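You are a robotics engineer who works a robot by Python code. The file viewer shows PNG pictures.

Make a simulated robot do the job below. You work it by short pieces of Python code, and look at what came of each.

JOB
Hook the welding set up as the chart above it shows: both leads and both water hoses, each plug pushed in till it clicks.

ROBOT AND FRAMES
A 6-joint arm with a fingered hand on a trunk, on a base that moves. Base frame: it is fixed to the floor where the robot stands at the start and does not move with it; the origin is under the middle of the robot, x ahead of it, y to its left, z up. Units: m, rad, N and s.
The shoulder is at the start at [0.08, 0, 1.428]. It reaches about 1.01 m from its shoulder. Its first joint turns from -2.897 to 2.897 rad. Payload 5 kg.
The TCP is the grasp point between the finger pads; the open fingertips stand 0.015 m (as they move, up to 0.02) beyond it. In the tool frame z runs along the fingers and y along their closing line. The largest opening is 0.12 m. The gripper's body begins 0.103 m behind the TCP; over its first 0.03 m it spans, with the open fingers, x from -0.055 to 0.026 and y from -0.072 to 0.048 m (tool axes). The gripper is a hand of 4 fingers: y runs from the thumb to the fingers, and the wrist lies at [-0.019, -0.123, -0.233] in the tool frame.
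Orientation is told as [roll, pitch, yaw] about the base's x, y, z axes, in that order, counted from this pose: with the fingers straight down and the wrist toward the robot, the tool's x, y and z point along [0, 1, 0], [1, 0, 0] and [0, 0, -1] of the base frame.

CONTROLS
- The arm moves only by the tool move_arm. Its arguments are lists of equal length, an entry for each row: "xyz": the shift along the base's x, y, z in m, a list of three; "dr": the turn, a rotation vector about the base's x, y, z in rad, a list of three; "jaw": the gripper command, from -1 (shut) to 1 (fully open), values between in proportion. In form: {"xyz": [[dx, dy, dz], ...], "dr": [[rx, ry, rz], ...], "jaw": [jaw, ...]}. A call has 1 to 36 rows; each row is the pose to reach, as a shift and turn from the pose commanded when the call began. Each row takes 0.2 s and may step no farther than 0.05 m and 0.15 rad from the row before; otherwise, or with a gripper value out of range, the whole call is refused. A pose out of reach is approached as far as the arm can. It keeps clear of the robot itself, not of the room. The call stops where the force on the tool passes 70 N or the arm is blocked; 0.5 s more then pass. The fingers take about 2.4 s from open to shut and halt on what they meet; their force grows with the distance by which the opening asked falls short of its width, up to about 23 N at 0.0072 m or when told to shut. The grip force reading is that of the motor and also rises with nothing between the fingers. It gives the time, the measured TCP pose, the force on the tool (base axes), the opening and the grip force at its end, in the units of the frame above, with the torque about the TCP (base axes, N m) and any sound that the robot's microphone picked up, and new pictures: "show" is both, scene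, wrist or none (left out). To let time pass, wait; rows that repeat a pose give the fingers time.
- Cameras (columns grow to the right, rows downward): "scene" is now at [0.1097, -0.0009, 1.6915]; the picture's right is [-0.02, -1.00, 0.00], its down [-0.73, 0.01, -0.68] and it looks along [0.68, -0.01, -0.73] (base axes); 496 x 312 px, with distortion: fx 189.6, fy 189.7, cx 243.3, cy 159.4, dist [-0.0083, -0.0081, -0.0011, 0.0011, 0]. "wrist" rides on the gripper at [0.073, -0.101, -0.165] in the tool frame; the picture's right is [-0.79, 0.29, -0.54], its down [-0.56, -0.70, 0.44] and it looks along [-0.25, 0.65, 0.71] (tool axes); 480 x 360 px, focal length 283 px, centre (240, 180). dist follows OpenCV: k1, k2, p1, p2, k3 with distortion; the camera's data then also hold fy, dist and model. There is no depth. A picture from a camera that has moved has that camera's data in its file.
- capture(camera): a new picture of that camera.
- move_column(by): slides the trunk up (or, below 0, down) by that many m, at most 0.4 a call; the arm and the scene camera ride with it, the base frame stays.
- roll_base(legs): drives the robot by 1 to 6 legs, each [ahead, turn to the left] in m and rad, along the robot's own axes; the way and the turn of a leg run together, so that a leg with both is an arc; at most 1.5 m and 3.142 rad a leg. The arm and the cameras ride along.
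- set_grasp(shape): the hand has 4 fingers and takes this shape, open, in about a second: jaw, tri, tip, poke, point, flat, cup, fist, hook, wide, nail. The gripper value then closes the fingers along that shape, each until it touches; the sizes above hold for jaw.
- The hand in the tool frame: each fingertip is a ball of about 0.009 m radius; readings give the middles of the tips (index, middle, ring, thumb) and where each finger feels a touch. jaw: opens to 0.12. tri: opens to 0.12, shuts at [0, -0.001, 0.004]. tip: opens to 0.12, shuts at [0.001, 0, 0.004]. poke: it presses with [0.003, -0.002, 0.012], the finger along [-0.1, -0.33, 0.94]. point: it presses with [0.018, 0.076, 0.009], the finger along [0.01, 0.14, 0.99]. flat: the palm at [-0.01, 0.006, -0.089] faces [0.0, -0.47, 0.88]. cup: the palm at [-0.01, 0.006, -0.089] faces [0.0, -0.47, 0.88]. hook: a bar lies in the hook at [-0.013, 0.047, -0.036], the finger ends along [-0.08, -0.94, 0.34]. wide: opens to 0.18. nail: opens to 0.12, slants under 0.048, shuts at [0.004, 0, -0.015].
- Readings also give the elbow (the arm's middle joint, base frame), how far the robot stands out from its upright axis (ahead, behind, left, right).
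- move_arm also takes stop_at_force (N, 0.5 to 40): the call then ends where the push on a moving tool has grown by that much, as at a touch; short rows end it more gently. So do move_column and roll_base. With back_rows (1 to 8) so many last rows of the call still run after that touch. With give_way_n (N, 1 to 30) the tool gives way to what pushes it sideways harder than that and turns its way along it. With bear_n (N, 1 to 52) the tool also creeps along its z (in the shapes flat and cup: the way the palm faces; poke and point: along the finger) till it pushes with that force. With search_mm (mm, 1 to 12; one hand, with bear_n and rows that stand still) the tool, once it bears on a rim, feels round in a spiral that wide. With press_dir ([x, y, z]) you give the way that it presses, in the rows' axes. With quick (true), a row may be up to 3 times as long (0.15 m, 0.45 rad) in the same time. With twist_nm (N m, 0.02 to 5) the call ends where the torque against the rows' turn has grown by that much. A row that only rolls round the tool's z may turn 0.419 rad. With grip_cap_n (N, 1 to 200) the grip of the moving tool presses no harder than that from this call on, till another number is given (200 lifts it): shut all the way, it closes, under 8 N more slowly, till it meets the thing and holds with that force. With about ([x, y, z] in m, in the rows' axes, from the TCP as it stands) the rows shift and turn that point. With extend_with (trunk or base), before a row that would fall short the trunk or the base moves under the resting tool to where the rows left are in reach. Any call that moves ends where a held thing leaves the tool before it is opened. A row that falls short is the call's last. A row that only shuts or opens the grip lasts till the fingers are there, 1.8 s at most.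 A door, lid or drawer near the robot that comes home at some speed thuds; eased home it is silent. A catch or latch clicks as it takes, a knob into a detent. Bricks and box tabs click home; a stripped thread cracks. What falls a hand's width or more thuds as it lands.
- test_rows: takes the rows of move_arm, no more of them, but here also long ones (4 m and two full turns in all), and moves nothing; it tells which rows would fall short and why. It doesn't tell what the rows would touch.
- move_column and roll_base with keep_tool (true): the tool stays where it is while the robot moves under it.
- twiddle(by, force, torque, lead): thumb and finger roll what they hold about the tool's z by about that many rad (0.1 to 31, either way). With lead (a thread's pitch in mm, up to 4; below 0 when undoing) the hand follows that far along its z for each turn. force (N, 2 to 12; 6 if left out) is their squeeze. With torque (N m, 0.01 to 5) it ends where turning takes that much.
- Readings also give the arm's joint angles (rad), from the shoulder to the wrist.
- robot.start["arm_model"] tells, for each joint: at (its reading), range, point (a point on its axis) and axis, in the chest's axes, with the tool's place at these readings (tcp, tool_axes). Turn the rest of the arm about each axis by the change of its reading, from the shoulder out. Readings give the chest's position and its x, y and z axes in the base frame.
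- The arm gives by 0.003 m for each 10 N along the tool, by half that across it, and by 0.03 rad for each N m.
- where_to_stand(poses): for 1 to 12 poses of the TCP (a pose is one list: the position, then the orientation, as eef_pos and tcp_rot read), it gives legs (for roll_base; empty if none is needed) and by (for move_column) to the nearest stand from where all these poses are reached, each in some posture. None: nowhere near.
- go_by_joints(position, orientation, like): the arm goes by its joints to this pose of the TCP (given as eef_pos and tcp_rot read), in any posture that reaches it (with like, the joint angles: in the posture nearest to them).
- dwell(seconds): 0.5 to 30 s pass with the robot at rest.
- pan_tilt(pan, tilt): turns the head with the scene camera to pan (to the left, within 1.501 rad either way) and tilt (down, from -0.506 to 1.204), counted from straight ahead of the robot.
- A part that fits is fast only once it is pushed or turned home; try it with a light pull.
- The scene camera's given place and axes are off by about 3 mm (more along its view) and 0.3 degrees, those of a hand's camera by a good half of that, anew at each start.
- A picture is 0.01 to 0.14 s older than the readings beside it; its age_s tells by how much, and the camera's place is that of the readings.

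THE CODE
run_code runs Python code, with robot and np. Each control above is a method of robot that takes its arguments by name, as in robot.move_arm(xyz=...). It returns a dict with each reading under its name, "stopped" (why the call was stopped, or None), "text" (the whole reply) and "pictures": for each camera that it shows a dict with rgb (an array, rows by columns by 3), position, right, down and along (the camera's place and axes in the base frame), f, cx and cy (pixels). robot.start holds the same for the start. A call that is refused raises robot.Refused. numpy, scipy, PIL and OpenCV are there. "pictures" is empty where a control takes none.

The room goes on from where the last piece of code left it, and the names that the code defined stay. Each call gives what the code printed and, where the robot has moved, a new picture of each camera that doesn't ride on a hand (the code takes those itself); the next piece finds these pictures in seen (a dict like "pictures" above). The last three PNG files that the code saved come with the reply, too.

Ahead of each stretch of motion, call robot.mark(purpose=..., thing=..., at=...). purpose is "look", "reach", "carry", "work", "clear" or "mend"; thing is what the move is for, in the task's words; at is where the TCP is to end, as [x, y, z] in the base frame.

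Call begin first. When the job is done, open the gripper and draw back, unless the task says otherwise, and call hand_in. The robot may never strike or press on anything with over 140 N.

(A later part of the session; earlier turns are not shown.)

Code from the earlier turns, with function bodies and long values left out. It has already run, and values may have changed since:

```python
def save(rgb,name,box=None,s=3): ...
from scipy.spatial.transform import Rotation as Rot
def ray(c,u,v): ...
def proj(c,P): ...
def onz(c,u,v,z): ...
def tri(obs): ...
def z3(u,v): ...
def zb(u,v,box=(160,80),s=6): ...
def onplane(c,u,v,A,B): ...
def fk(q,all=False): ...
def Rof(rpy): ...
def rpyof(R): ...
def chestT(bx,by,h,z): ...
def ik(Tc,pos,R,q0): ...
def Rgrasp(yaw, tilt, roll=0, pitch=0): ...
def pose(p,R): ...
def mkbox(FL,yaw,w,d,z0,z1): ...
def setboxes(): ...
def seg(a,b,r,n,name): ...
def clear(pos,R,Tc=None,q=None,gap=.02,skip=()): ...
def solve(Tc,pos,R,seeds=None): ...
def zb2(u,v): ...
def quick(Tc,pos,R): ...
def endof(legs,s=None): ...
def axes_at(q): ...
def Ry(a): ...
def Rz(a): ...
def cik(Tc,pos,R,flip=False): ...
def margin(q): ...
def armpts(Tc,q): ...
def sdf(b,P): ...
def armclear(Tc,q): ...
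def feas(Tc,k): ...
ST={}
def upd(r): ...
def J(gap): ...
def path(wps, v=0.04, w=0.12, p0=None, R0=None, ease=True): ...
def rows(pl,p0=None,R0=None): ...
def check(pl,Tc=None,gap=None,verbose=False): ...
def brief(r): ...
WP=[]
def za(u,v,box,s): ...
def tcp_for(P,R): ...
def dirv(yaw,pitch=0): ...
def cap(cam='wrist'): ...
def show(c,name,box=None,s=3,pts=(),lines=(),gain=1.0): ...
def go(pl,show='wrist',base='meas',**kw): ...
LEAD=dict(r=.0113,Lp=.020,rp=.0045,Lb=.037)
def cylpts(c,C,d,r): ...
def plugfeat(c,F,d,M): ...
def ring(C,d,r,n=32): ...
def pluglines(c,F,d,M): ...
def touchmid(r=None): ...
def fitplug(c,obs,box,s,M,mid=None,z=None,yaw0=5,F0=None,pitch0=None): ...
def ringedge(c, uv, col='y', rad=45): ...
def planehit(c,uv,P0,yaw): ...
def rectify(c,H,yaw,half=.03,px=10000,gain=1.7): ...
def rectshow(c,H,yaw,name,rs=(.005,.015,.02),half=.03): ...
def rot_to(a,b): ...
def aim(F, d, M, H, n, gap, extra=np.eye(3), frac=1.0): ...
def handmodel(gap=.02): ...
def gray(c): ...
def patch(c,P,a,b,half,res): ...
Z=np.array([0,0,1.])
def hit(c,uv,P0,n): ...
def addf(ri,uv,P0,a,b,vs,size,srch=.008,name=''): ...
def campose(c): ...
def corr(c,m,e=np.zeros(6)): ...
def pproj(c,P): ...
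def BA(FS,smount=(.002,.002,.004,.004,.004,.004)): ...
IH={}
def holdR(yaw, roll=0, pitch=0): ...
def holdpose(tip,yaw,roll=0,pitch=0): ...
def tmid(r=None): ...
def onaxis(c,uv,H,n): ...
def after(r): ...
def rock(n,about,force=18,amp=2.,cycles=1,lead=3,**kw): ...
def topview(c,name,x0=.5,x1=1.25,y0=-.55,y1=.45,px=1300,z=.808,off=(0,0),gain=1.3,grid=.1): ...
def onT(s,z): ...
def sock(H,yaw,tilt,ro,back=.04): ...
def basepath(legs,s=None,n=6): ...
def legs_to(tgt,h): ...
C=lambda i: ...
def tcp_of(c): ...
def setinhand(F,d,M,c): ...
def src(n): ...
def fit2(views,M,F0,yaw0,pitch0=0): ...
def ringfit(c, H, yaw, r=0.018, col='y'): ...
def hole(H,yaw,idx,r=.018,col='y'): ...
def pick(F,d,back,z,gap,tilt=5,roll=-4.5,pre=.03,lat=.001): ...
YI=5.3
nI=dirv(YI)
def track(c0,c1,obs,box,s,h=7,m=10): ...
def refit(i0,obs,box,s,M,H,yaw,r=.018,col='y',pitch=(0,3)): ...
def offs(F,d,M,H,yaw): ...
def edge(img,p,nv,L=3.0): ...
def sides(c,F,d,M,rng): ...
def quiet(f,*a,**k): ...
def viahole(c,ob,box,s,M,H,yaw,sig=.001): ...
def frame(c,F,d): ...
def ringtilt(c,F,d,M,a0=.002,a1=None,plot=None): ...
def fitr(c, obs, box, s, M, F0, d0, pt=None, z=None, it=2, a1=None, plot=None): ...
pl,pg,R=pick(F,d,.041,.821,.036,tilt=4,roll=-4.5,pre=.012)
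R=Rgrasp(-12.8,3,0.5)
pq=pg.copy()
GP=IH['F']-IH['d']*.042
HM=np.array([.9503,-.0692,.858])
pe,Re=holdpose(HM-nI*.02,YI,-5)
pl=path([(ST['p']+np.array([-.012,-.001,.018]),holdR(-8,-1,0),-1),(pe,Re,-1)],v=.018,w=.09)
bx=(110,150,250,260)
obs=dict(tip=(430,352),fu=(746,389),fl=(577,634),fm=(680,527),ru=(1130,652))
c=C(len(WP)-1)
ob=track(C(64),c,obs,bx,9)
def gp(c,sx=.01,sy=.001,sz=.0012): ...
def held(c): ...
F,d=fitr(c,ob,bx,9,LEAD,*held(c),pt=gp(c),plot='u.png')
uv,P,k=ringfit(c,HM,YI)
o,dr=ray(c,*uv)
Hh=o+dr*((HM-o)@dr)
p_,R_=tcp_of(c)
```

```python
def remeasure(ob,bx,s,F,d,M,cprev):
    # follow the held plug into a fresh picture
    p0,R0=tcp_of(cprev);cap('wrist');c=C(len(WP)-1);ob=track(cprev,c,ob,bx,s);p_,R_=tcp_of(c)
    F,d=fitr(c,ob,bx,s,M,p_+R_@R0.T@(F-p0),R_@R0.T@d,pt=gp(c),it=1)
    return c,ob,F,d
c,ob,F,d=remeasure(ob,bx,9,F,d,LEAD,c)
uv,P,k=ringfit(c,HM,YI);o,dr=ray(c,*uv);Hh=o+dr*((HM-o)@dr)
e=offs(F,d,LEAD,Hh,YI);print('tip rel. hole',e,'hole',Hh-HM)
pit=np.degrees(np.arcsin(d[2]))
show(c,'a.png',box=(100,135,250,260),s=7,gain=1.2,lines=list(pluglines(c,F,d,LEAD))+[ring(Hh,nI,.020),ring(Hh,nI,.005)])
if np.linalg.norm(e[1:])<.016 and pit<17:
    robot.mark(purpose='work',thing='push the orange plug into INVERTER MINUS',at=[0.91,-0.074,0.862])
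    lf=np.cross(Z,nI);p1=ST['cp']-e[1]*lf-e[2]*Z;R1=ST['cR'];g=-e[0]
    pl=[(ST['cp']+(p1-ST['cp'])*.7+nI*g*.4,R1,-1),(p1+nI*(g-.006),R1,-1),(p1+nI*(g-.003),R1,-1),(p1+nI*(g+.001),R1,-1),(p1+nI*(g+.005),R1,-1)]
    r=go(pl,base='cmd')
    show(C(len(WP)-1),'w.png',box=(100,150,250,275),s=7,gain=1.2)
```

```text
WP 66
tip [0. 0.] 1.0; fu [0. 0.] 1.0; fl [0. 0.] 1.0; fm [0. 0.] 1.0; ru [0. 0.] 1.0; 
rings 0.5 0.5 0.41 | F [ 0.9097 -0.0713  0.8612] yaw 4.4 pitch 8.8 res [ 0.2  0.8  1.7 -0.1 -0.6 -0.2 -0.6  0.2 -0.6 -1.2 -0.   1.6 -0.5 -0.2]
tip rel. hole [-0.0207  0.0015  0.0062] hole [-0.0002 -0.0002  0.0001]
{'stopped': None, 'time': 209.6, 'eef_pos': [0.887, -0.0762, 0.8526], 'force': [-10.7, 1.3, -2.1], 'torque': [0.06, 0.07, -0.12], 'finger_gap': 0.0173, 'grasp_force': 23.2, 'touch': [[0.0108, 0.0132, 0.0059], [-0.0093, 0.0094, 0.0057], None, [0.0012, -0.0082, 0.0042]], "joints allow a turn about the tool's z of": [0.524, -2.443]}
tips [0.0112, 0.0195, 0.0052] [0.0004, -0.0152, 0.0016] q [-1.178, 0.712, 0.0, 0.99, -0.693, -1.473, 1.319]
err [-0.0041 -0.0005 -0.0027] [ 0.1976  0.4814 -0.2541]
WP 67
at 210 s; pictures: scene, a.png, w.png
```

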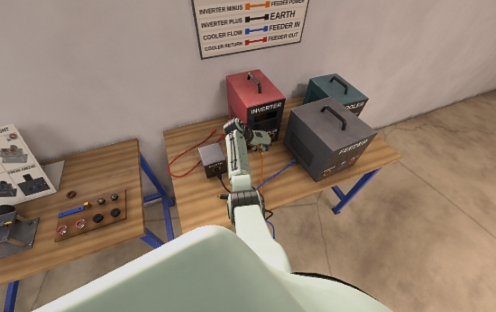

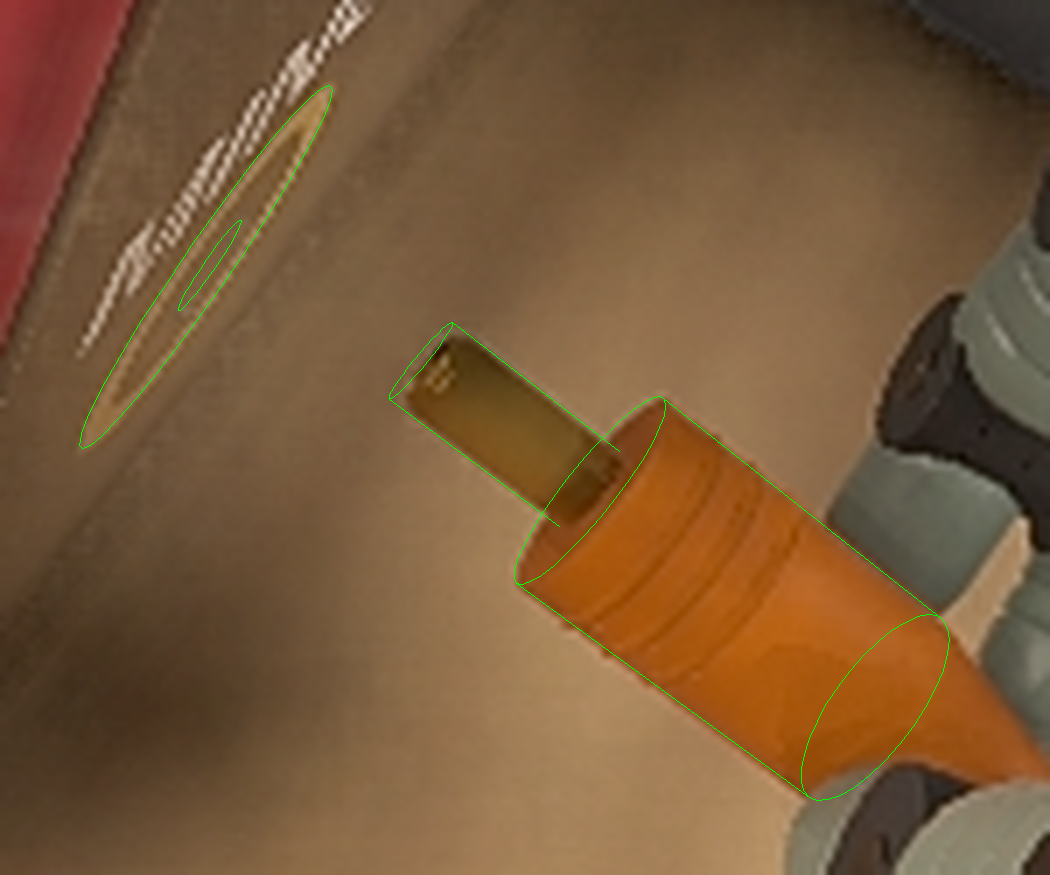

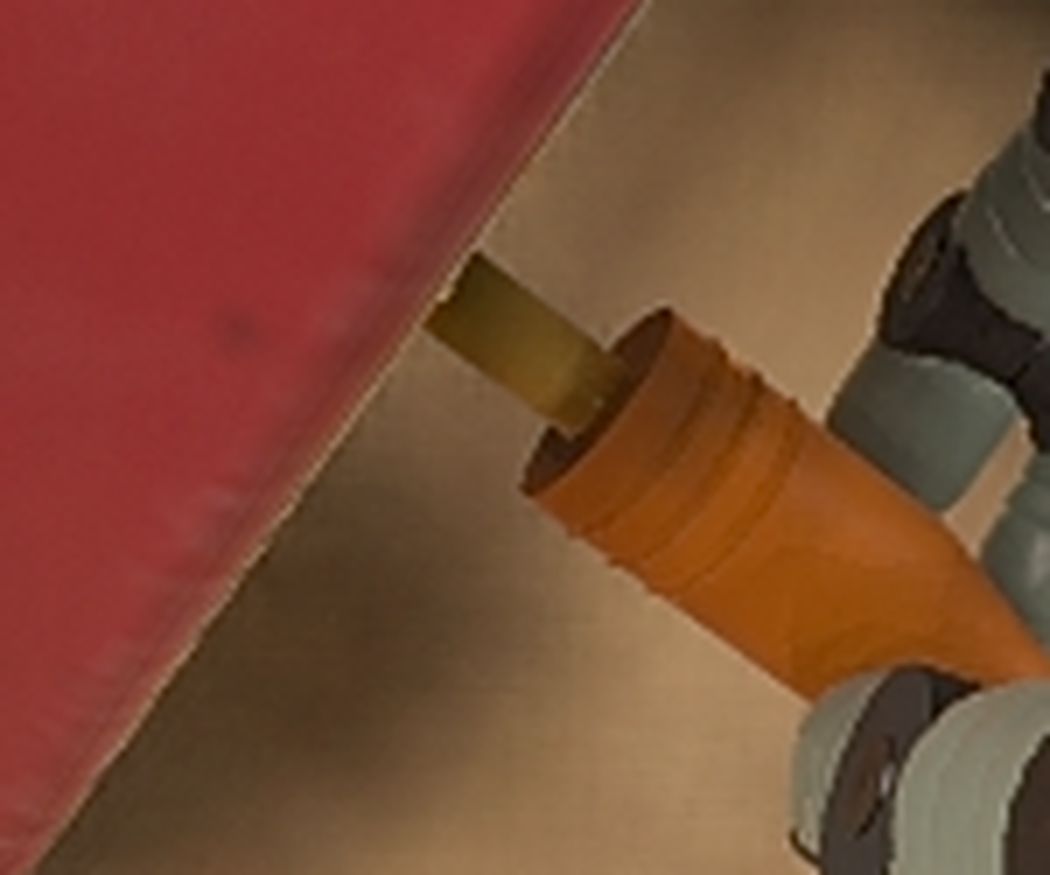

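```python
cap('wrist');c2=C(len(WP)-1)
ob2=track(c,c2,{k:ob[k] for k in('fu','fl','fm','ru')},bx,9)
p0,R0=tcp_of(c);p_,R_=tcp_of(c2)
F3,d3=fitr(c2,ob2,bx,9,LEAD,p_+R_@R0.T@(F-p0),R_@R0.T@d,pt=gp(c2),it=2,plot='u.png')
print('tip rel. hole',offs(F3,d3,LEAD,Hh,YI),sides(c2,F3,d3,LEAD,(.003,.024)))
print('hand moved',p_-p0,ST['p'])
show(c2,'a.png',box=(120,150,250,275),s=8,gain=1.4,lines=list(pluglines(c2,F3,d3,LEAD))+[ring(Hh,nI,.020),ring(Hh,nI,.005)])
r=robot.capture(camera='scene'); S9=r['pictures']['scene']
show(S9,'b.png',box=(235,120,285,170),s=16,gain=1.4)
```

```text
WP 68
fu [0.5  1.75] 0.91; fl [1.   1.25] 0.85; fm [-2.    7.75] 0.84; ru [0.25 0.75] 0.98; 
rings 5.0 -0.5 0.33 | rings 5.0 0.0 0.33 | F [ 0.9305 -0.0715  0.8528] yaw 6.3 pitch 7.8 res [-0.6  2.6 -1.9  5.2  3.8 -8.1 -0.9 -0.2 -0.   1.6 -1.2  0.2]
tip rel. hole [ 0.0001 -0.     -0.0026] (np.float64(1.37), np.float64(-0.91), 'sd', np.float64(0.34), np.float64(0.45), 'w 33.0 D 0.1983 r_app 0.01126')
hand moved [ 0.0221 -0.0014 -0.0067] [ 0.887  -0.0762  0.8526]
at 212 s; pictures: u.png, a.png, b.png
```

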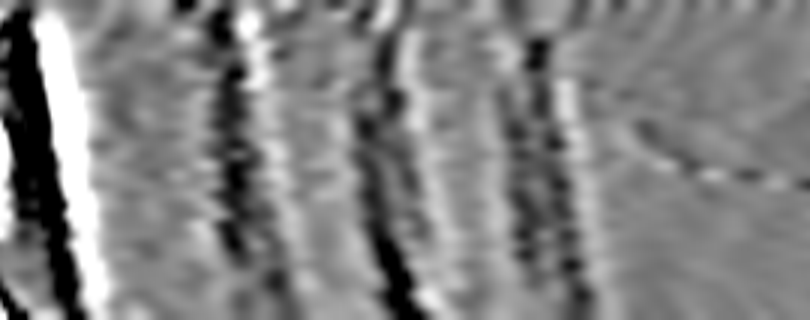

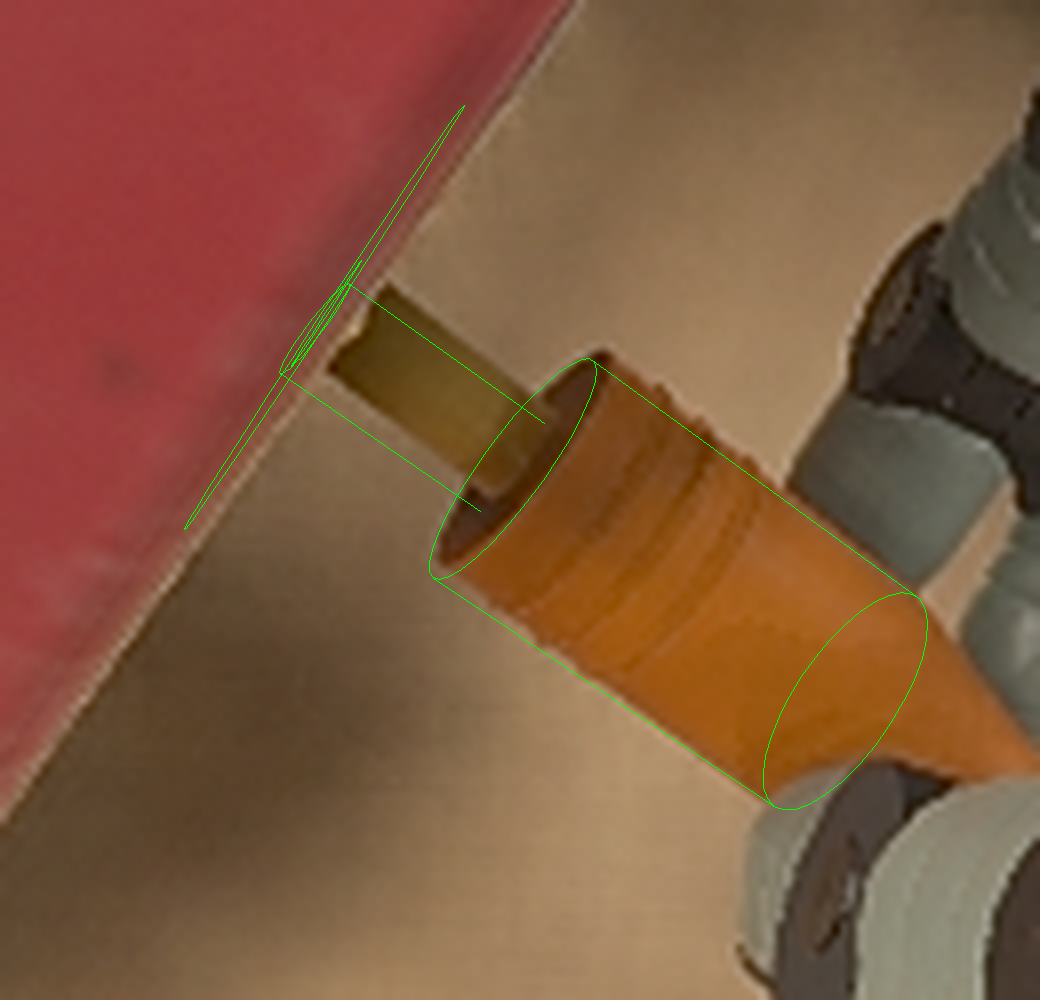

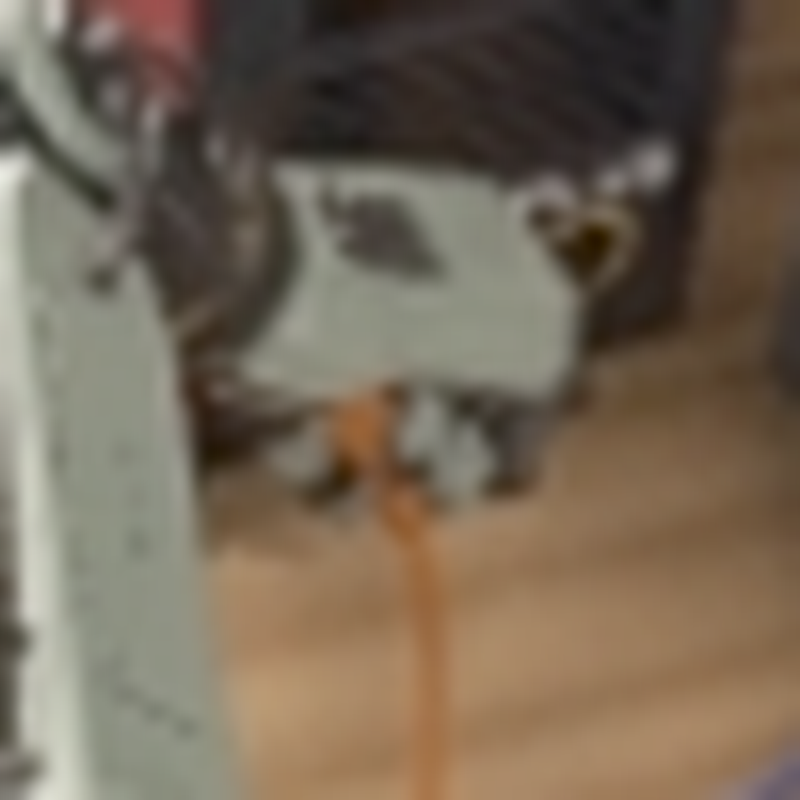

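```python
def probe(n,dl,du,back=.008,fwd=0.):
    lf=np.cross(Z,n);p0=ST['cp'].copy();R1=ST['cR'];s=lf*dl+Z*du
    pl=[(p0-n*back*.7,R1,-1),(p0-n*back+s*.3,R1,-1),(p0-n*back+s,R1,-1),(p0-n*back+s,R1,-1),(p0-n*(back/2-fwd/2)+s,R1,-1),(p0+n*fwd+s,R1,-1),(p0+n*fwd+s,R1,-1)]
    pa=ST['p'].copy();r=go(pl,base='cmd');v=ST['p']-pa;print('moved along,left,up',v@n,v@lf,v[2],'push',-np.array(r.get('mean force',r['force']))@n);return r
r=probe(nI,.004,.0058)
show(C(len(WP)-1),'w.png',box=(120,150,250,275),s=8,gain=1.4)
```

```text
{'stopped': None, 'time': 213.5, 'eef_pos': [0.8871, -0.0713, 0.858], 'force': [-4.2, 1.8, -1.3], 'torque': [0.0, 0.03, -0.07], 'finger_gap': 0.0173, 'grasp_force': 23.4, 'touch': [[0.0111, 0.0133, 0.0046], [-0.0084, 0.008, 0.0051], None, [0.0023, -0.008, 0.0045]], "joints allow a turn about the tool's z of": [0.524, -2.443]}
tips [0.0096, 0.0183, 0.0061] [0.0015, -0.0146, 0.0024] q [-1.185, 0.709, 0.0, 1.012, -0.693, -1.489, 1.311]
err [-0.0037  0.0004 -0.0031] [ 0.2019  0.4249 -0.0773]
WP 69
moved along,left,up 0.0005521883483065992 0.004869813962359798 0.00539999999999996 push 4.015776674971434
at 214 s; pictures: scene, w.png
```

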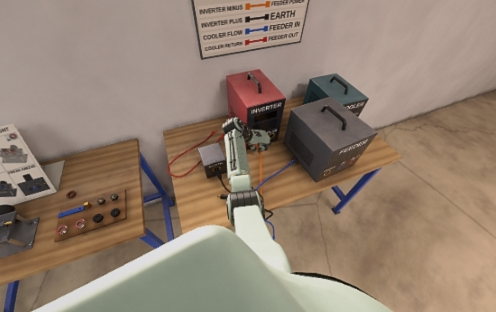

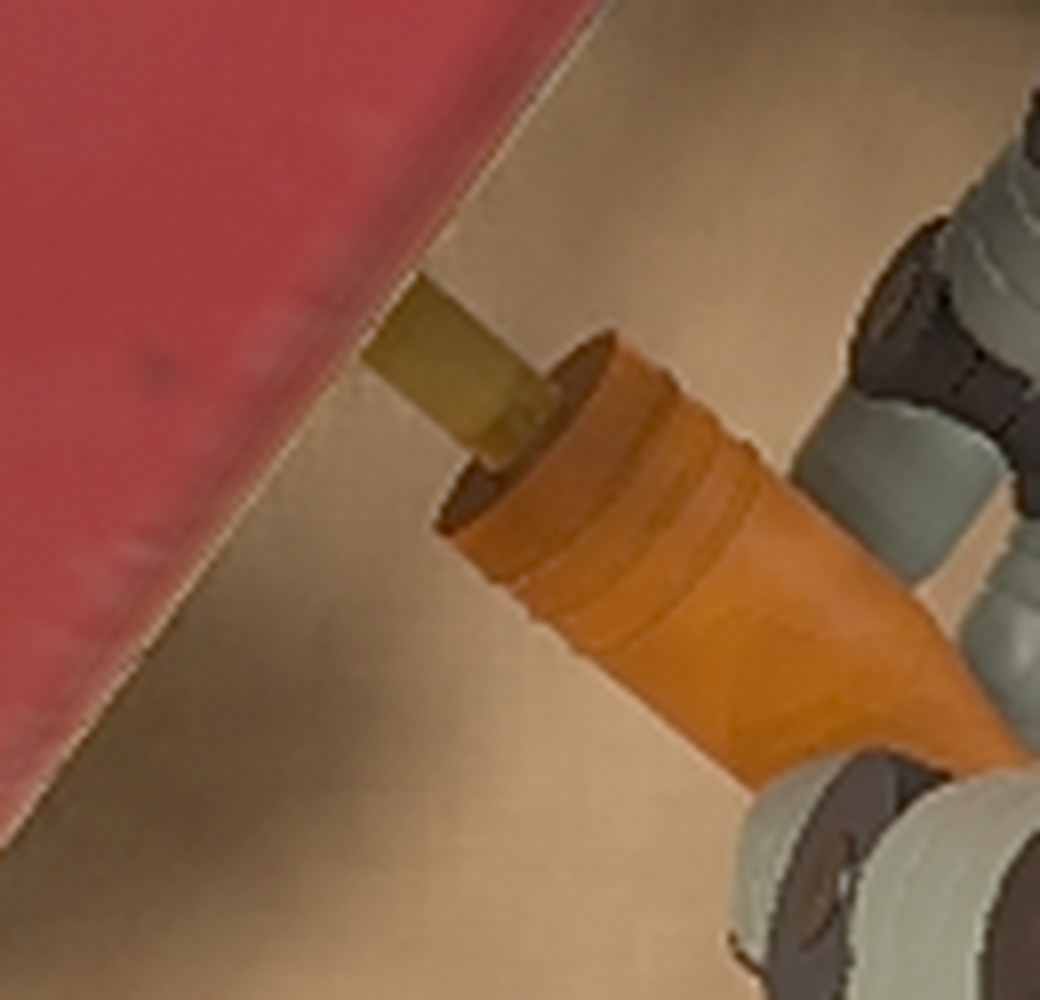

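```python
bx=(120,150,250,275)
ob=dict(fu=(612,331),fl=(435,527),fm=(548,450),ru=(920,600))
cap('wrist');c2=C(len(WP)-1);ob=track(C(69),c2,ob,bx,8,m=4);p_,R_=tcp_of(c2)
F3,d3=fitr(c2,ob,bx,8,LEAD,p_+R_@R0.T@(F-p0),R_@R0.T@d,pt=gp(c2),it=1)
print('tip rel. hole',offs(F3,d3,LEAD,Hh,YI))
show(c2,'a.png',box=bx,s=8,gain=1.4,lines=list(pluglines(c2,F3,d3,LEAD))+[ring(Hh,nI,.020),ring(Hh,nI,.005)])
pa=ST['p'].copy();p1=ST['cp'].copy();R1=ST['cR']
r=go([(p1+nI*.002+Z*.0005,R1,-1),(p1+nI*.004+Z*.001,R1,-1),(p1+nI*.004+Z*.001,R1,-1)],base='cmd');print((ST['p']-pa)@nI)
show(C(len(WP)-1),'w.png',box=bx,s=8,gain=1.4)
```

```text
WP 70
fu [0.25 0.25] 0.99; fl [0. 0.] 0.99; fm [0.25 0.  ] 0.96; ru [0.25 0.5 ] 0.98; 
rings 1.0 2.0 0.35 | F [ 0.9331 -0.0681  0.8606] yaw 2.1 pitch 11.1 res [ 0.7 -0.7  0.6  1.2  0.3 -0.1 -1.1 -1.2 -0.   2.4 -1.2 -0.6]
tip rel. hole [0.0028 0.0017 0.0064]
{'stopped': None, 'time': 214.7, 'eef_pos': [0.8912, -0.0713, 0.8576], 'force': [-7.9, 1.9, -3.0], 'torque': [0.05, 0.14, -0.09], 'finger_gap': 0.0169, 'grasp_force': 23.7, 'touch': [[0.011, 0.0128, 0.0057], [-0.0105, 0.0084, 0.0063], None, [0.0025, -0.0095, 0.0038]], "joints allow a turn about the tool's z of": [0.349, -2.443]}
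tips [0.0096, 0.0183, 0.0061] [0.0002, -0.0147, 0.0025] q [-1.187, 0.723, 0.0, 0.99, -0.693, -1.485, 1.316]
err [-0.0035  0.0001 -0.0045] [ 0.301   0.6056 -0.0914]
WP 71
0.004082471262556779
at 215 s; pictures: scene, a.png, w.png
```

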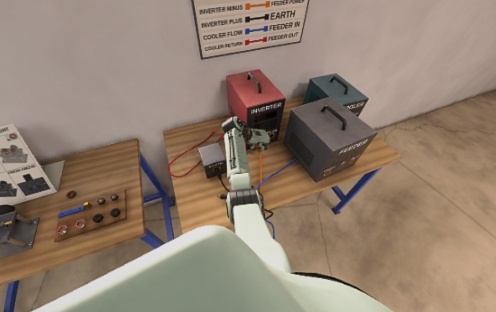

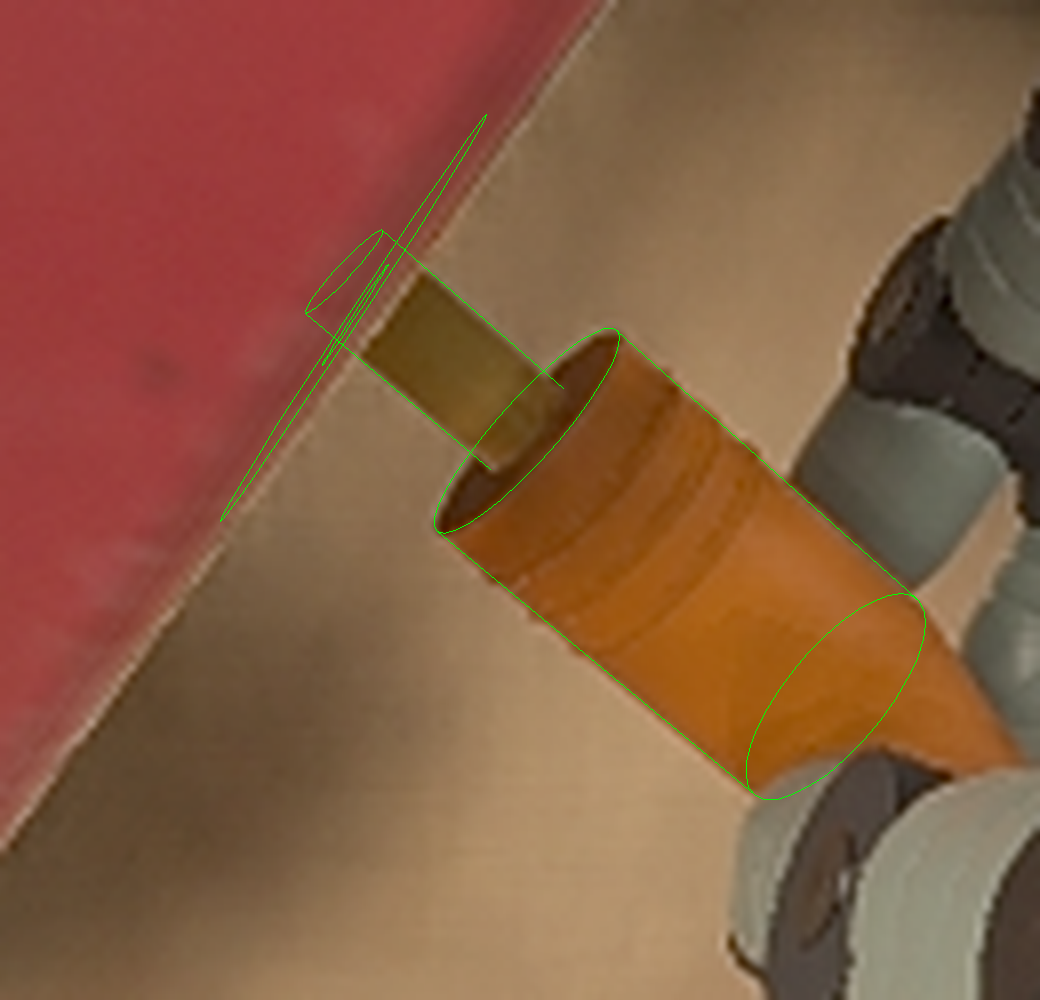

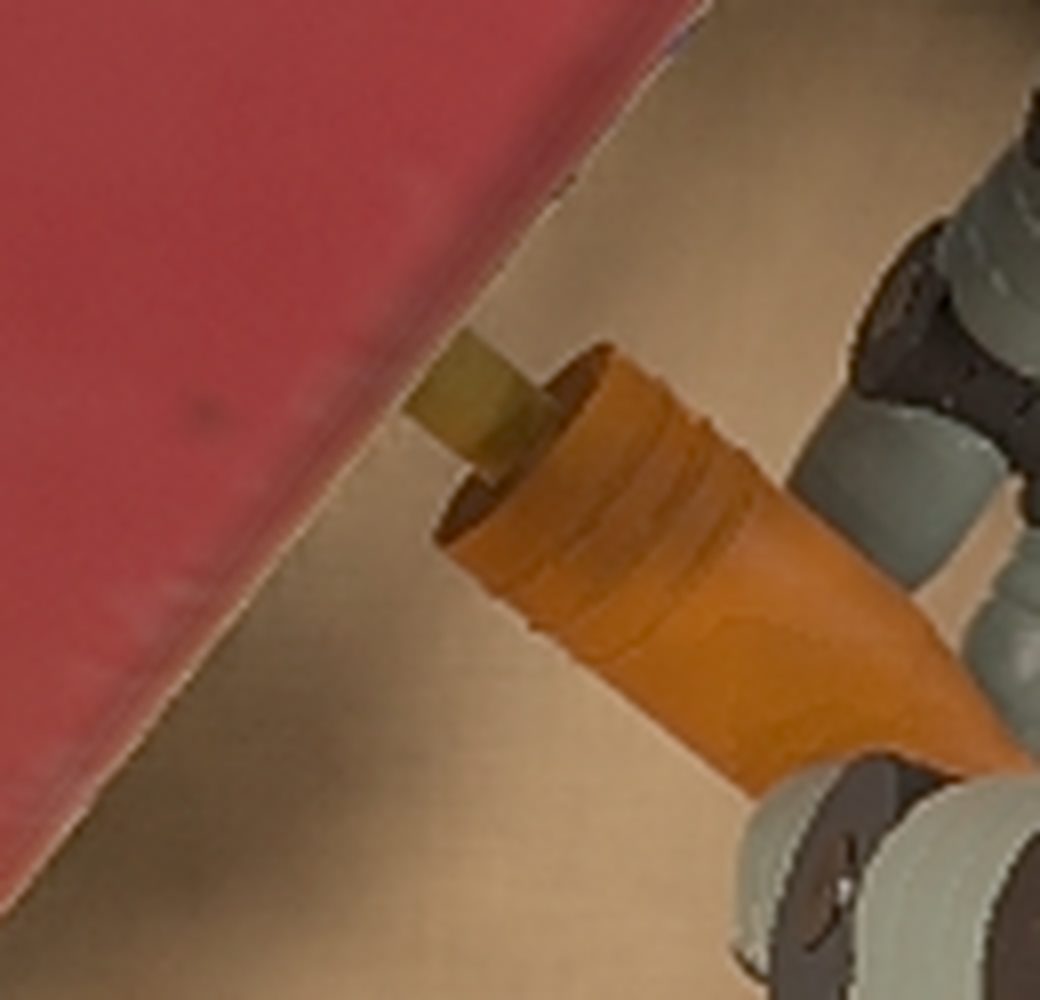

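```python
def swing(piv_rel,rv,adv,n,k=5,hold=1):
    p1=ST['cp'].copy();R1=ST['cR'];pv=p1+piv_rel;pl=[]
    for i in range(1,k+1):
        Q=Rot.from_rotvec(rv*i/k).as_matrix();pl.append((pv+Q@(p1-pv)+adv*i/k,Q@R1,-1))
    return pl+[pl[-1]]*hold
lf=np.cross(Z,nI);piv=F3+d3*.016-p_
pl=swing(piv,lf*np.radians(7)+Z*np.radians(2.5),nI*.003-Z*.001,nI);check(pl)
pa=ST['p'].copy();r=go(pl,base='cmd');v=ST['p']-pa;print(v@nI,v@lf,v[2])
show(C(len(WP)-1),'w.png',box=bx,s=8,gain=1.4)
```

```text
rows 6 joint margin 0.51 at 4 clear (0.017, 'palm', 'inv') at 4 max dq 0.03 end q [-1.19  0.81  0.    0.85 -0.72 -1.5   1.25]
{'stopped': None, 'time': 216.7, 'eef_pos': [0.8933, -0.0737, 0.8654], 'force': [-10.3, 1.3, -2.9], 'torque': [0.02, 0.12, -0.15], 'finger_gap': 0.0158, 'grasp_force': 23.0, 'touch': [[0.0104, 0.0126, 0.0053], [-0.0098, 0.0077, 0.0058], None, [0.0006, -0.0085, 0.0037]], "joints allow a turn about the tool's z of": [0.175, -2.269]}
tips [0.0096, 0.0183, 0.0061] [0.0002, -0.0152, 0.0039] q [-1.19, 0.812, 0.0, 0.845, -0.714, -1.504, 1.246]
err [-0.0044  0.0001 -0.0032] [ 0.1609  0.6298 -0.1609]
WP 72
0.0018693324563158653 -0.002583717509280775 0.007799999999999918
at 217 s; pictures: scene, w.png
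```

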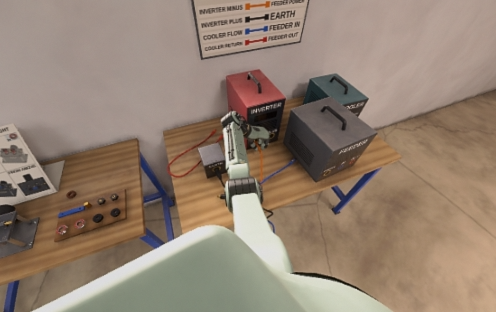

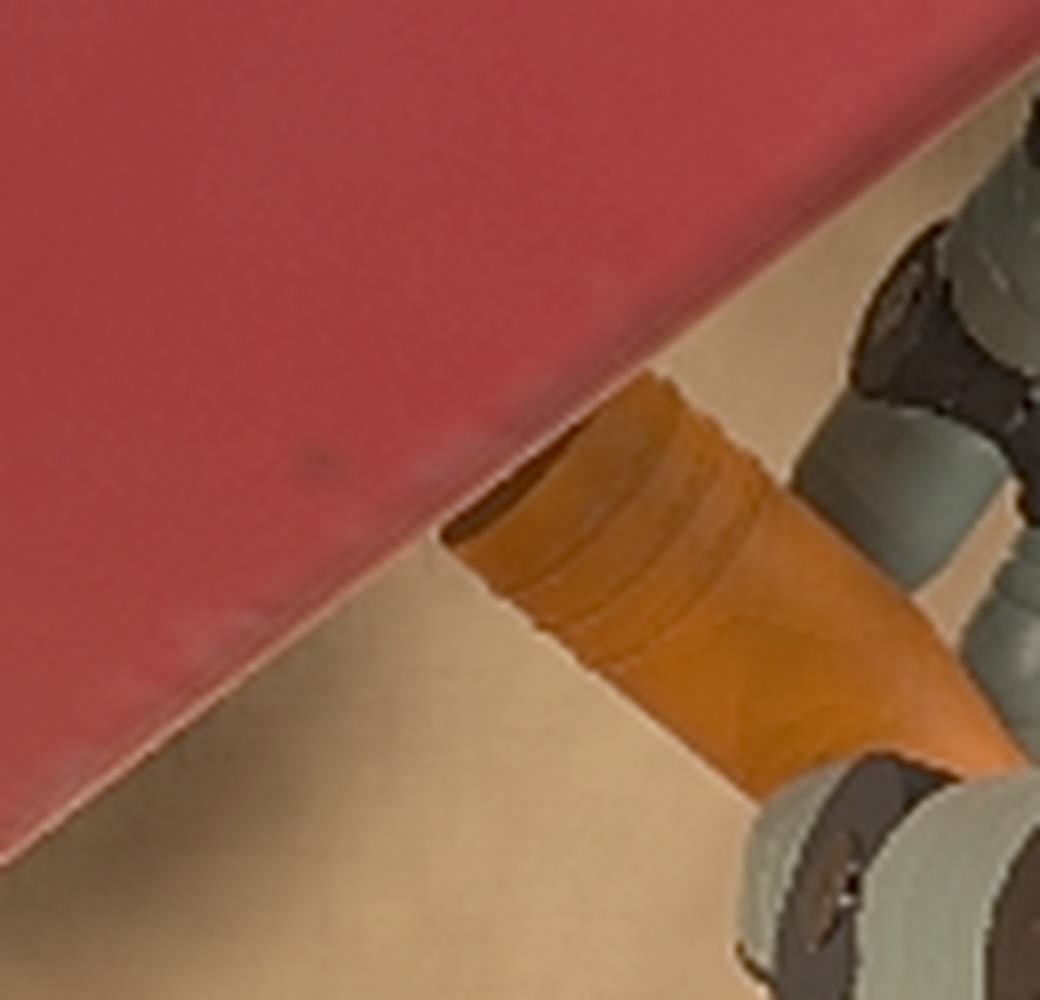

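```python
p1=ST['cp'].copy();R1=ST['cR'];pl=[]
for k in range(1,11):
    Q=Rot.from_rotvec(-lf*np.radians(4)*max(0,k-3)/7).as_matrix();pl.append((p1+nI*.003*k-Z*.0005*min(1,k/2),Q@R1,-1))
check(pl)
pa=ST['p'].copy();r=go(pl,base='cmd',stop_at_force=25);v=ST['p']-pa;print(v@nI,v@lf,v[2])
show(C(len(WP)-1),'w.png',box=(120,150,290,290),s=6,gain=1.4)
```

```text
rows 10 joint margin 0.51 at 0 clear (-0.007, 'palm', 'inv') at 9 max dq 0.03 end q [-1.2   0.87  0.    0.73 -0.71 -1.41  1.34]
{'stopped': None, 'time': 220.7, 'eef_pos': [0.9134, -0.0748, 0.8669], 'force': [-33.2, -2.8, 4.0], 'torque': [-0.05, 0.2, -0.23], 'finger_gap': 0.014, 'grasp_force': 22.8, 'touch': [[0.0102, 0.0108, 0.0063], [-0.0106, 0.0084, 0.0063], None, [-0.0106, -0.0114, 0.0053]], "joints allow a turn about the tool's z of": [0.175, -2.094]}
tips [0.01, 0.0169, 0.0046] [-0.012, -0.0176, 0.0024] q [-1.192, 0.864, 0.0, 0.737, -0.712, -1.431, 1.321]
err [-0.0141 -0.0038 -0.0012] [ 0.1277  1.4864 -0.6356]
WP 73
0.019912458787318888 -0.0029519459756789323 0.0015000000000000568
at 221 s; pictures: scene, w.png
```

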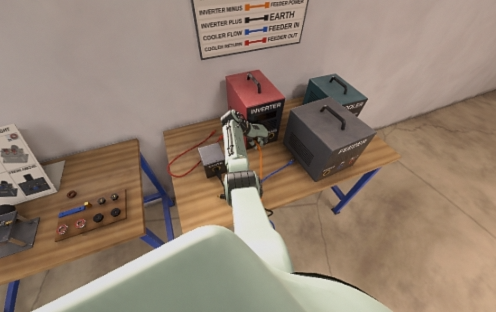

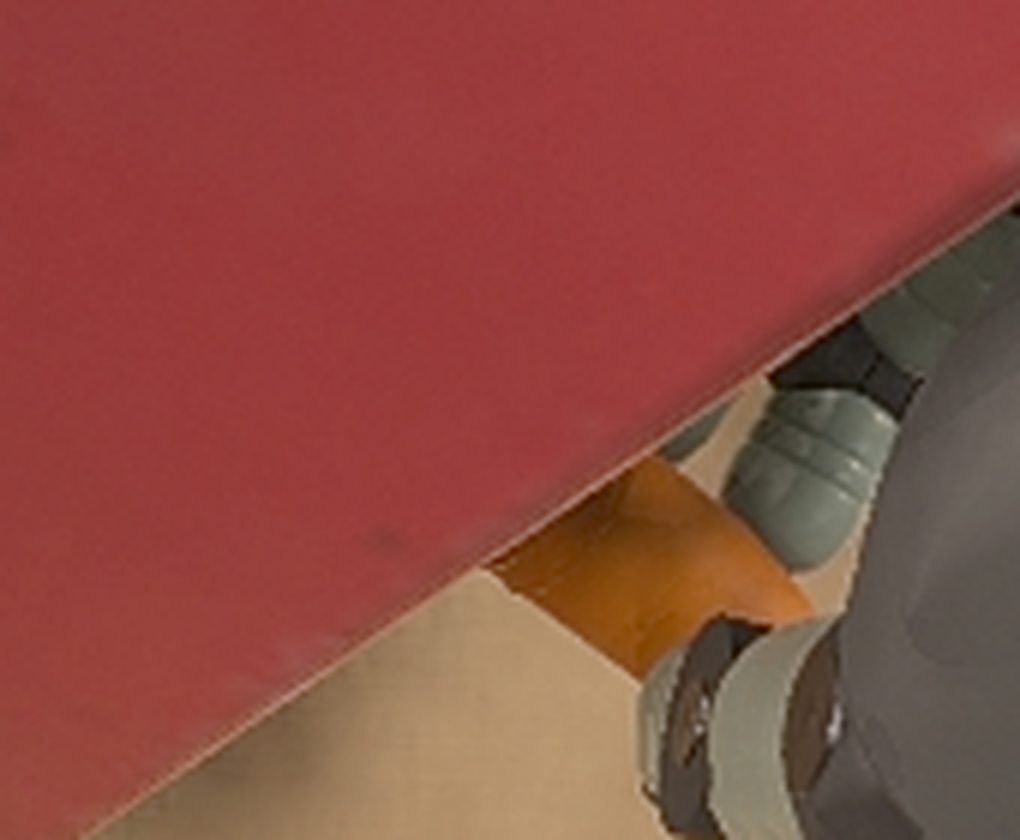

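```python
Hx=np.array([.9502,-.068,.861])
p1=ST['cp'].copy();R1=ST['cR'];pm=ST['p'].copy()
R=Rgrasp(YI,6,-6);pg=Hx-nI*(.004+.054)-R@np.array([.001,.001,.0025])
pl=[(p1-nI*.008,R1,-1),(p1-nI*.016,R1,-1),(p1-nI*.021,R1,J(.02)),(p1-nI*.022,R1,J(.03)),(p1-nI*.022,R1,J(.033))];ST['jaw']=J(.033)
pl+=path([(pg,R,J(.033))],v=.01,w=.06,p0=pl[-1][0],R0=R1);check(pl)
r=go(pl,base='cmd')
c=C(len(WP)-1);bx=(120,150,290,290);show(c,'w.png',box=bx,s=6,gain=1.4,lines=[ring(Hx,nI,.005),ring(Hx,nI,.0111),ring(Hx-nI*.037,nI,.0111)])
```

```text
rows 7 joint margin 0.55 at 5 clear (0.001, 'palm', 'inv') at 0 max dq 0.10 end q [-1.19  0.68  0.    1.06 -0.7  -1.45  1.33]
{'stopped': None, 'time': 223.3, 'eef_pos': [0.8904, -0.071, 0.8614], 'force': [-0.3, -0.4, 0.1], 'torque': [-0.06, -0.01, -0.01], 'finger_gap': 0.0334, 'grasp_force': 0.0, "joints allow a turn about the tool's z of": [0.524, -2.618]}
tips [0.0109, 0.0256, 0.0048] [-0.0014, -0.0267, 0.0026] q [-1.185, 0.665, 0.0, 1.091, -0.696, -1.457, 1.316]
err [-0.0007  0.0012 -0.0019] [0.0725 0.2771 0.2753]
WP 74
at 223 s; pictures: scene, w.png
```

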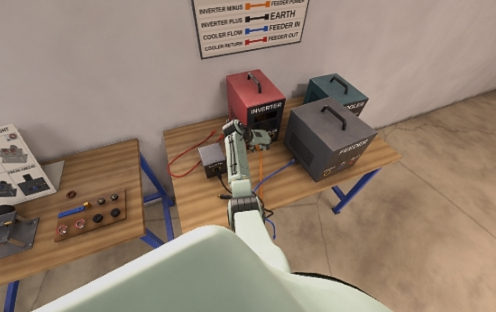

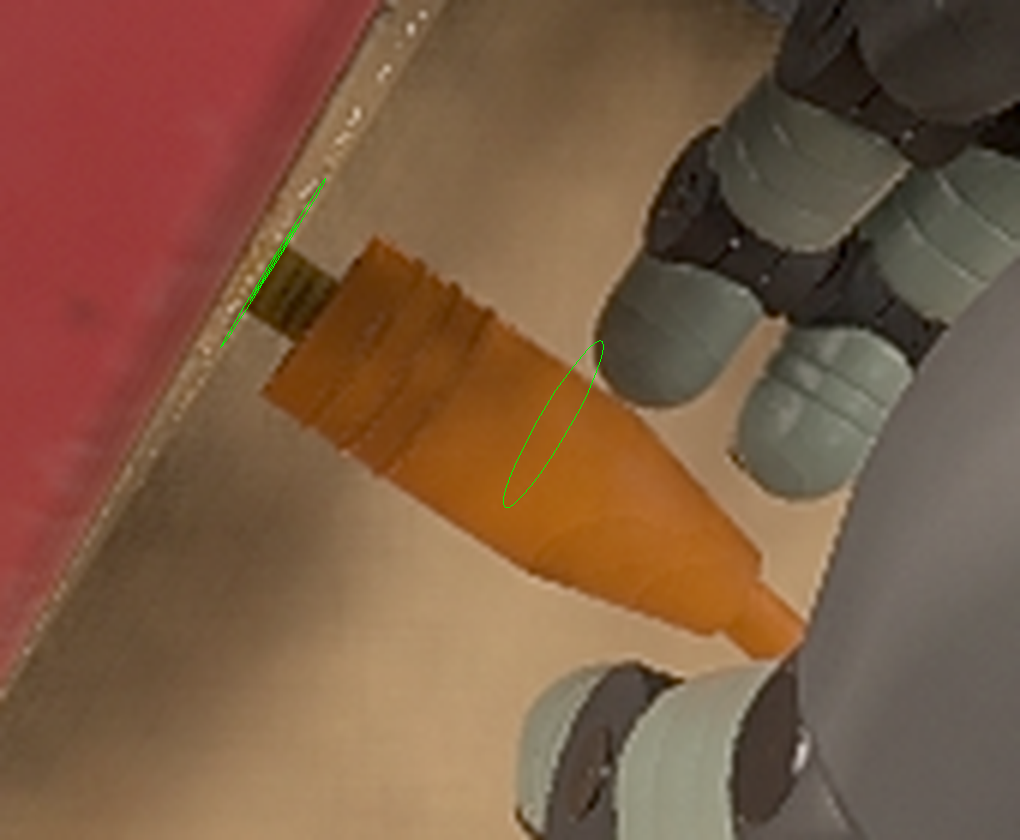

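```python
ob=dict(fu=(377,235),fl=(262,392),rl=(523,570),ru=(636,412))
for H_ in (Hh,Hx,Hh+np.array([0,.004,.006])):
    F,d=viahole(c,ob,bx,6,LEAD,H_,YI);print(ringtilt(c,F,d,LEAD),sides(c,F,d,LEAD,(.003,.034)))
F,d=viahole(c,ob,bx,6,LEAD,Hx,YI)
show(c,'a.png',box=(130,150,220,240),s=11,gain=1.4,lines=list(pluglines(c,F,d,LEAD)));show(c,'b.png',box=(130,150,220,240),s=11,gain=1.4)
```

```text
F [ 0.9429 -0.0688  0.8572] yaw 1.1 pitch 2.4 gap 0.0072 res [ 0.3 -0.6 -0.1 -0.2  0.9  0.2 -0.9  0.4 -0.1  0.7 -0.6]
(np.float64(0.5), np.float64(4.5), np.float64(0.32)) (np.float64(-0.01), np.float64(0.33), 'sd', np.float64(0.49), np.float64(0.23), 'w 32.2 D 0.2033 r_app 0.01121')
F [ 0.9428 -0.0673  0.8593] yaw 3.3 pitch 5.4 gap 0.0073 res [ 0.7 -1.  -0.3  0.   0.8  0.2 -0.9  0.3 -0.1  1.1 -1.1]
(np.float64(0.0), np.float64(0.0), np.float64(0.32)) (np.float64(-0.04), np.float64(0.22), 'sd', np.float64(0.53), np.float64(0.2), 'w 32.4 D 0.2018 r_app 0.01116')
F [ 0.9427 -0.0652  0.862 ] yaw 5.5 pitch 8.3 gap 0.0074 res [ 1.1 -1.3 -0.5  0.6  0.7  0.3 -0.9  0.1 -0.1  0.8 -1. ]
(np.float64(0.5), np.float64(-2.5), np.float64(0.32)) (np.float64(-0.19), np.float64(0.05), 'sd', np.float64(0.56), np.float64(0.18), 'w 32.8 D 0.1996 r_app 0.01105')
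F [ 0.9428 -0.0673  0.8593] yaw 3.3 pitch 5.4 gap 0.0073 res [ 0.7 -1.  -0.3  0.   0.8  0.2 -0.9  0.3 -0.1  1.1 -1.1]
at 223 s; pictures: a.png, b.png
```

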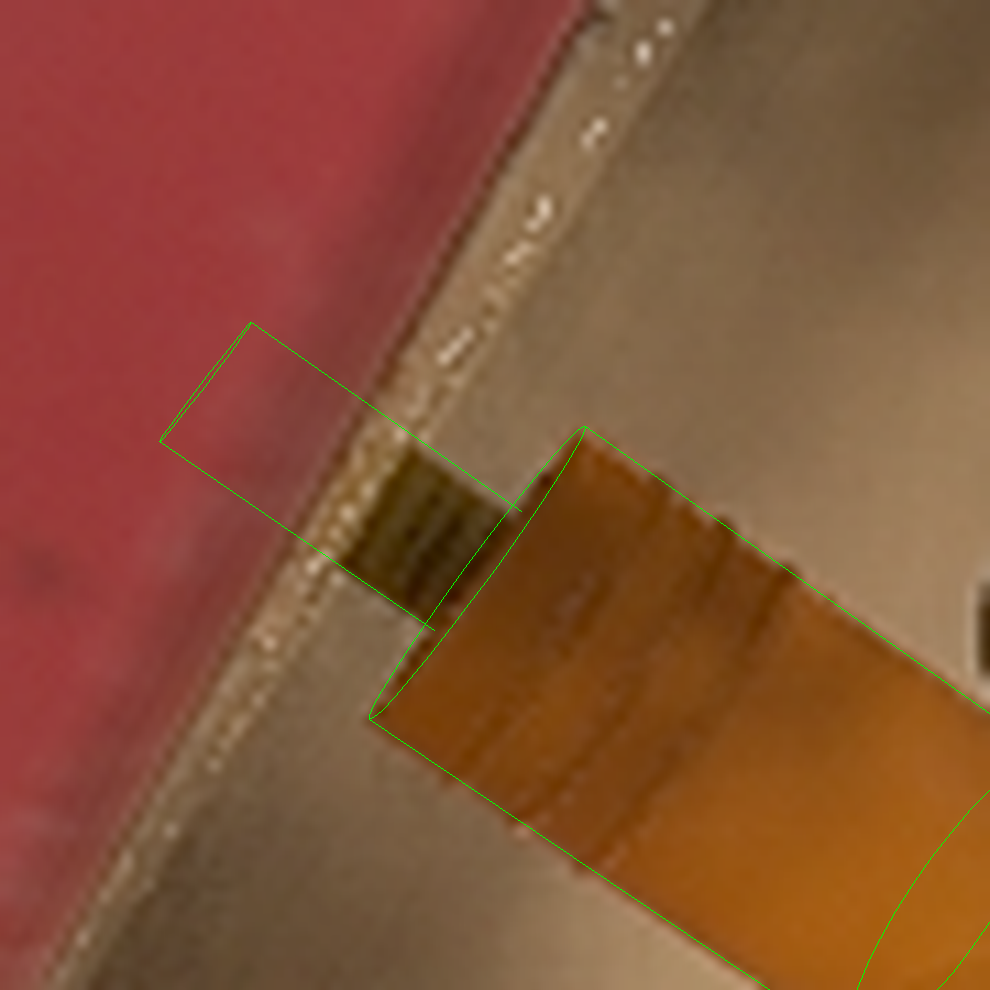

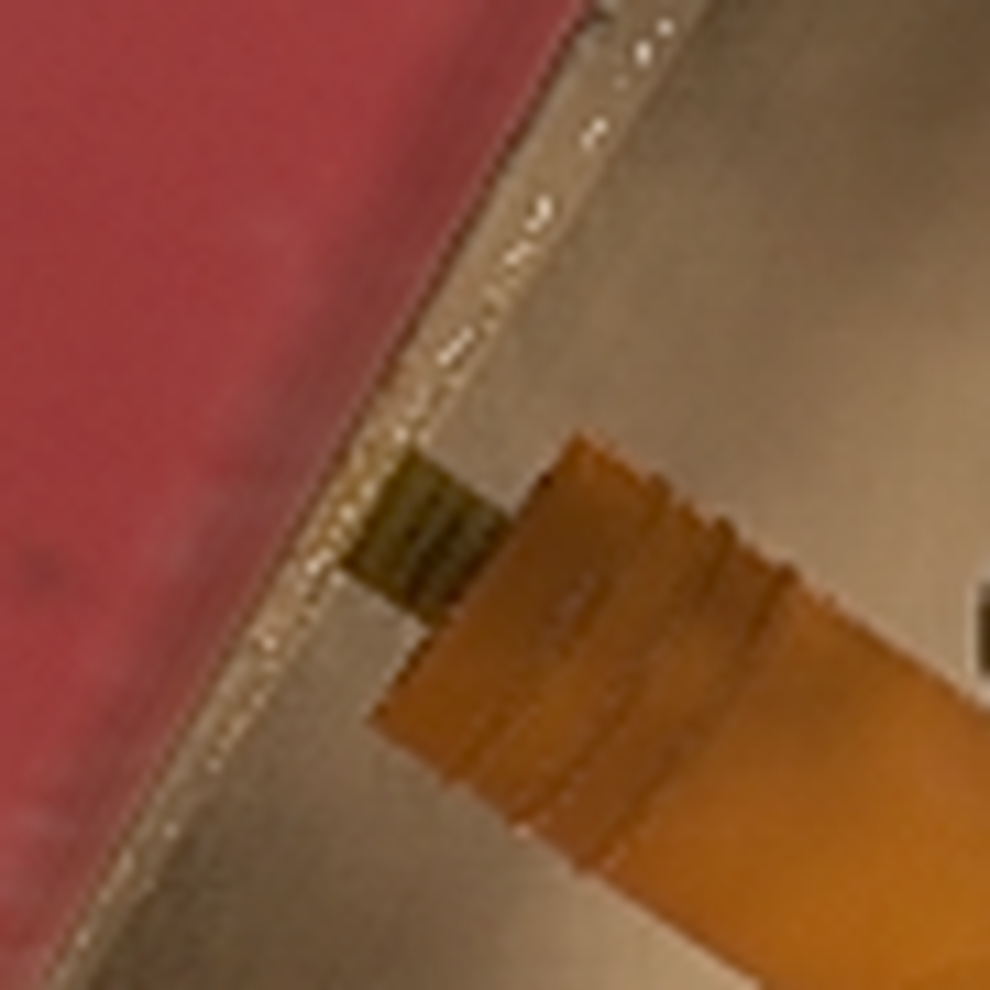

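```python
p_,R_=tcp_of(c);off=ST['cp']-p_;print(off)
R=Rgrasp(3.3,6,-5,5);pg=F-d*.053-R@np.array([.001,.001,.002])+off*.5
pl=[((pg+ST['cp'])/2,R,J(.028)),(pg,R,J(.022))]+[(pg,R,-1.)]*4
r=go(pl,base='cmd');print(ST['r']['fingertips'])
show(C(len(WP)-1),'a.png',box=bx,s=6,gain=1.4)
t=ST['r']['touch']
if t[0] is not None and t[3] is not None and abs(t[0][2]-.003)<.005:
    robot.mark(purpose='work',thing='push the orange plug home in INVERTER MINUS',at=[0.905,-0.072,0.863])
    pl=swing(nI*.062+Z*.003,lf*np.radians(5)+Z*np.radians(2),nI*.002,nI,k=3,hold=0)
    p1,R1=pl[-1][0],pl[-1][1];pl+=[(p1+nI*.003*k,R1,-1) for k in range(1,12)];check(pl)
    pa=ST['p'].copy();r=go(pl,base='cmd',stop_at_force=40);v=ST['p']-pa;print(v@nI,v@lf,v[2]);print(ST['r']['fingertips'])
    show(C(len(WP)-1),'w.png',box=bx,s=6,gain=1.4)
```

```text
[ 0.0013 -0.0009  0.0032]
{'stopped': None, 'time': 225.3, 'eef_pos': [0.8902, -0.0703, 0.8546], 'force': [-1.3, -0.9, -1.1], 'mean force': [-0.95, -1.0, 0.22], 'torque': [0.03, 0.01, -0.08], 'finger_gap': 0.0199, 'grasp_force': 22.7, 'touch': [[0.0129, 0.0147, 0.0024], [-0.0065, 0.01, -0.0012], None, [0.0025, -0.0043, -0.0006]], "joints allow a turn about the tool's z of": [0.698, -2.793]}
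tips [0.011, 0.0199, 0.0038] [0.0008, -0.0115, 0.001] q [-1.182, 0.621, 0.0, 1.147, -0.677, -1.431, 1.393]
err [ 0.0008 -0.0007 -0.003 ] [-0.1275  0.1834 -0.1413]
WP 75
[[0.011, 0.0199, 0.0038], [-0.0115, 0.014, 0.0015], [-0.0325, -0.0065, -0.0775], [0.0008, -0.0115, 0.001]]
rows 14 joint margin 0.54 at 2 clear (0.005, 'index', 'inv') at 13 max dq 0.02 end q [-1.19  0.78  0.    0.88 -0.69 -1.4   1.39]
{'stopped': None, 'time': 228.8, 'eef_pos': [0.9108, -0.0721, 0.8545], 'force': [-26.9, -4.6, -5.1], 'torque': [0.06, -0.03, -0.27], 'finger_gap': 0.0164, 'grasp_force': 23.3, 'touch': [[0.0095, 0.0129, 0.001], [-0.0101, 0.0098, 0.0001], None, [-0.0084, -0.0064, -0.0029]], "joints allow a turn about the tool's z of": [0.349, -2.269], 'heard': 'snap'}
tips [0.0099, 0.0168, 0.0042] [-0.0107, -0.0125, 0.001] q [-1.189, 0.768, 0.0, 0.885, -0.696, -1.41, 1.388]
err [-0.0136 -0.0035 -0.0085] [ 0.2426  1.0374 -0.7629]
WP 76
0.02034566172519864 -0.0036951385581314184 -9.999999999998899e-05
[[0.0099, 0.0168, 0.0042], [-0.011, 0.0151, 0.0045], [-0.0342, -0.0046, -0.0784], [-0.0107, -0.0125, 0.001]]
at 229 s; pictures: scene, a.png, w.png
```

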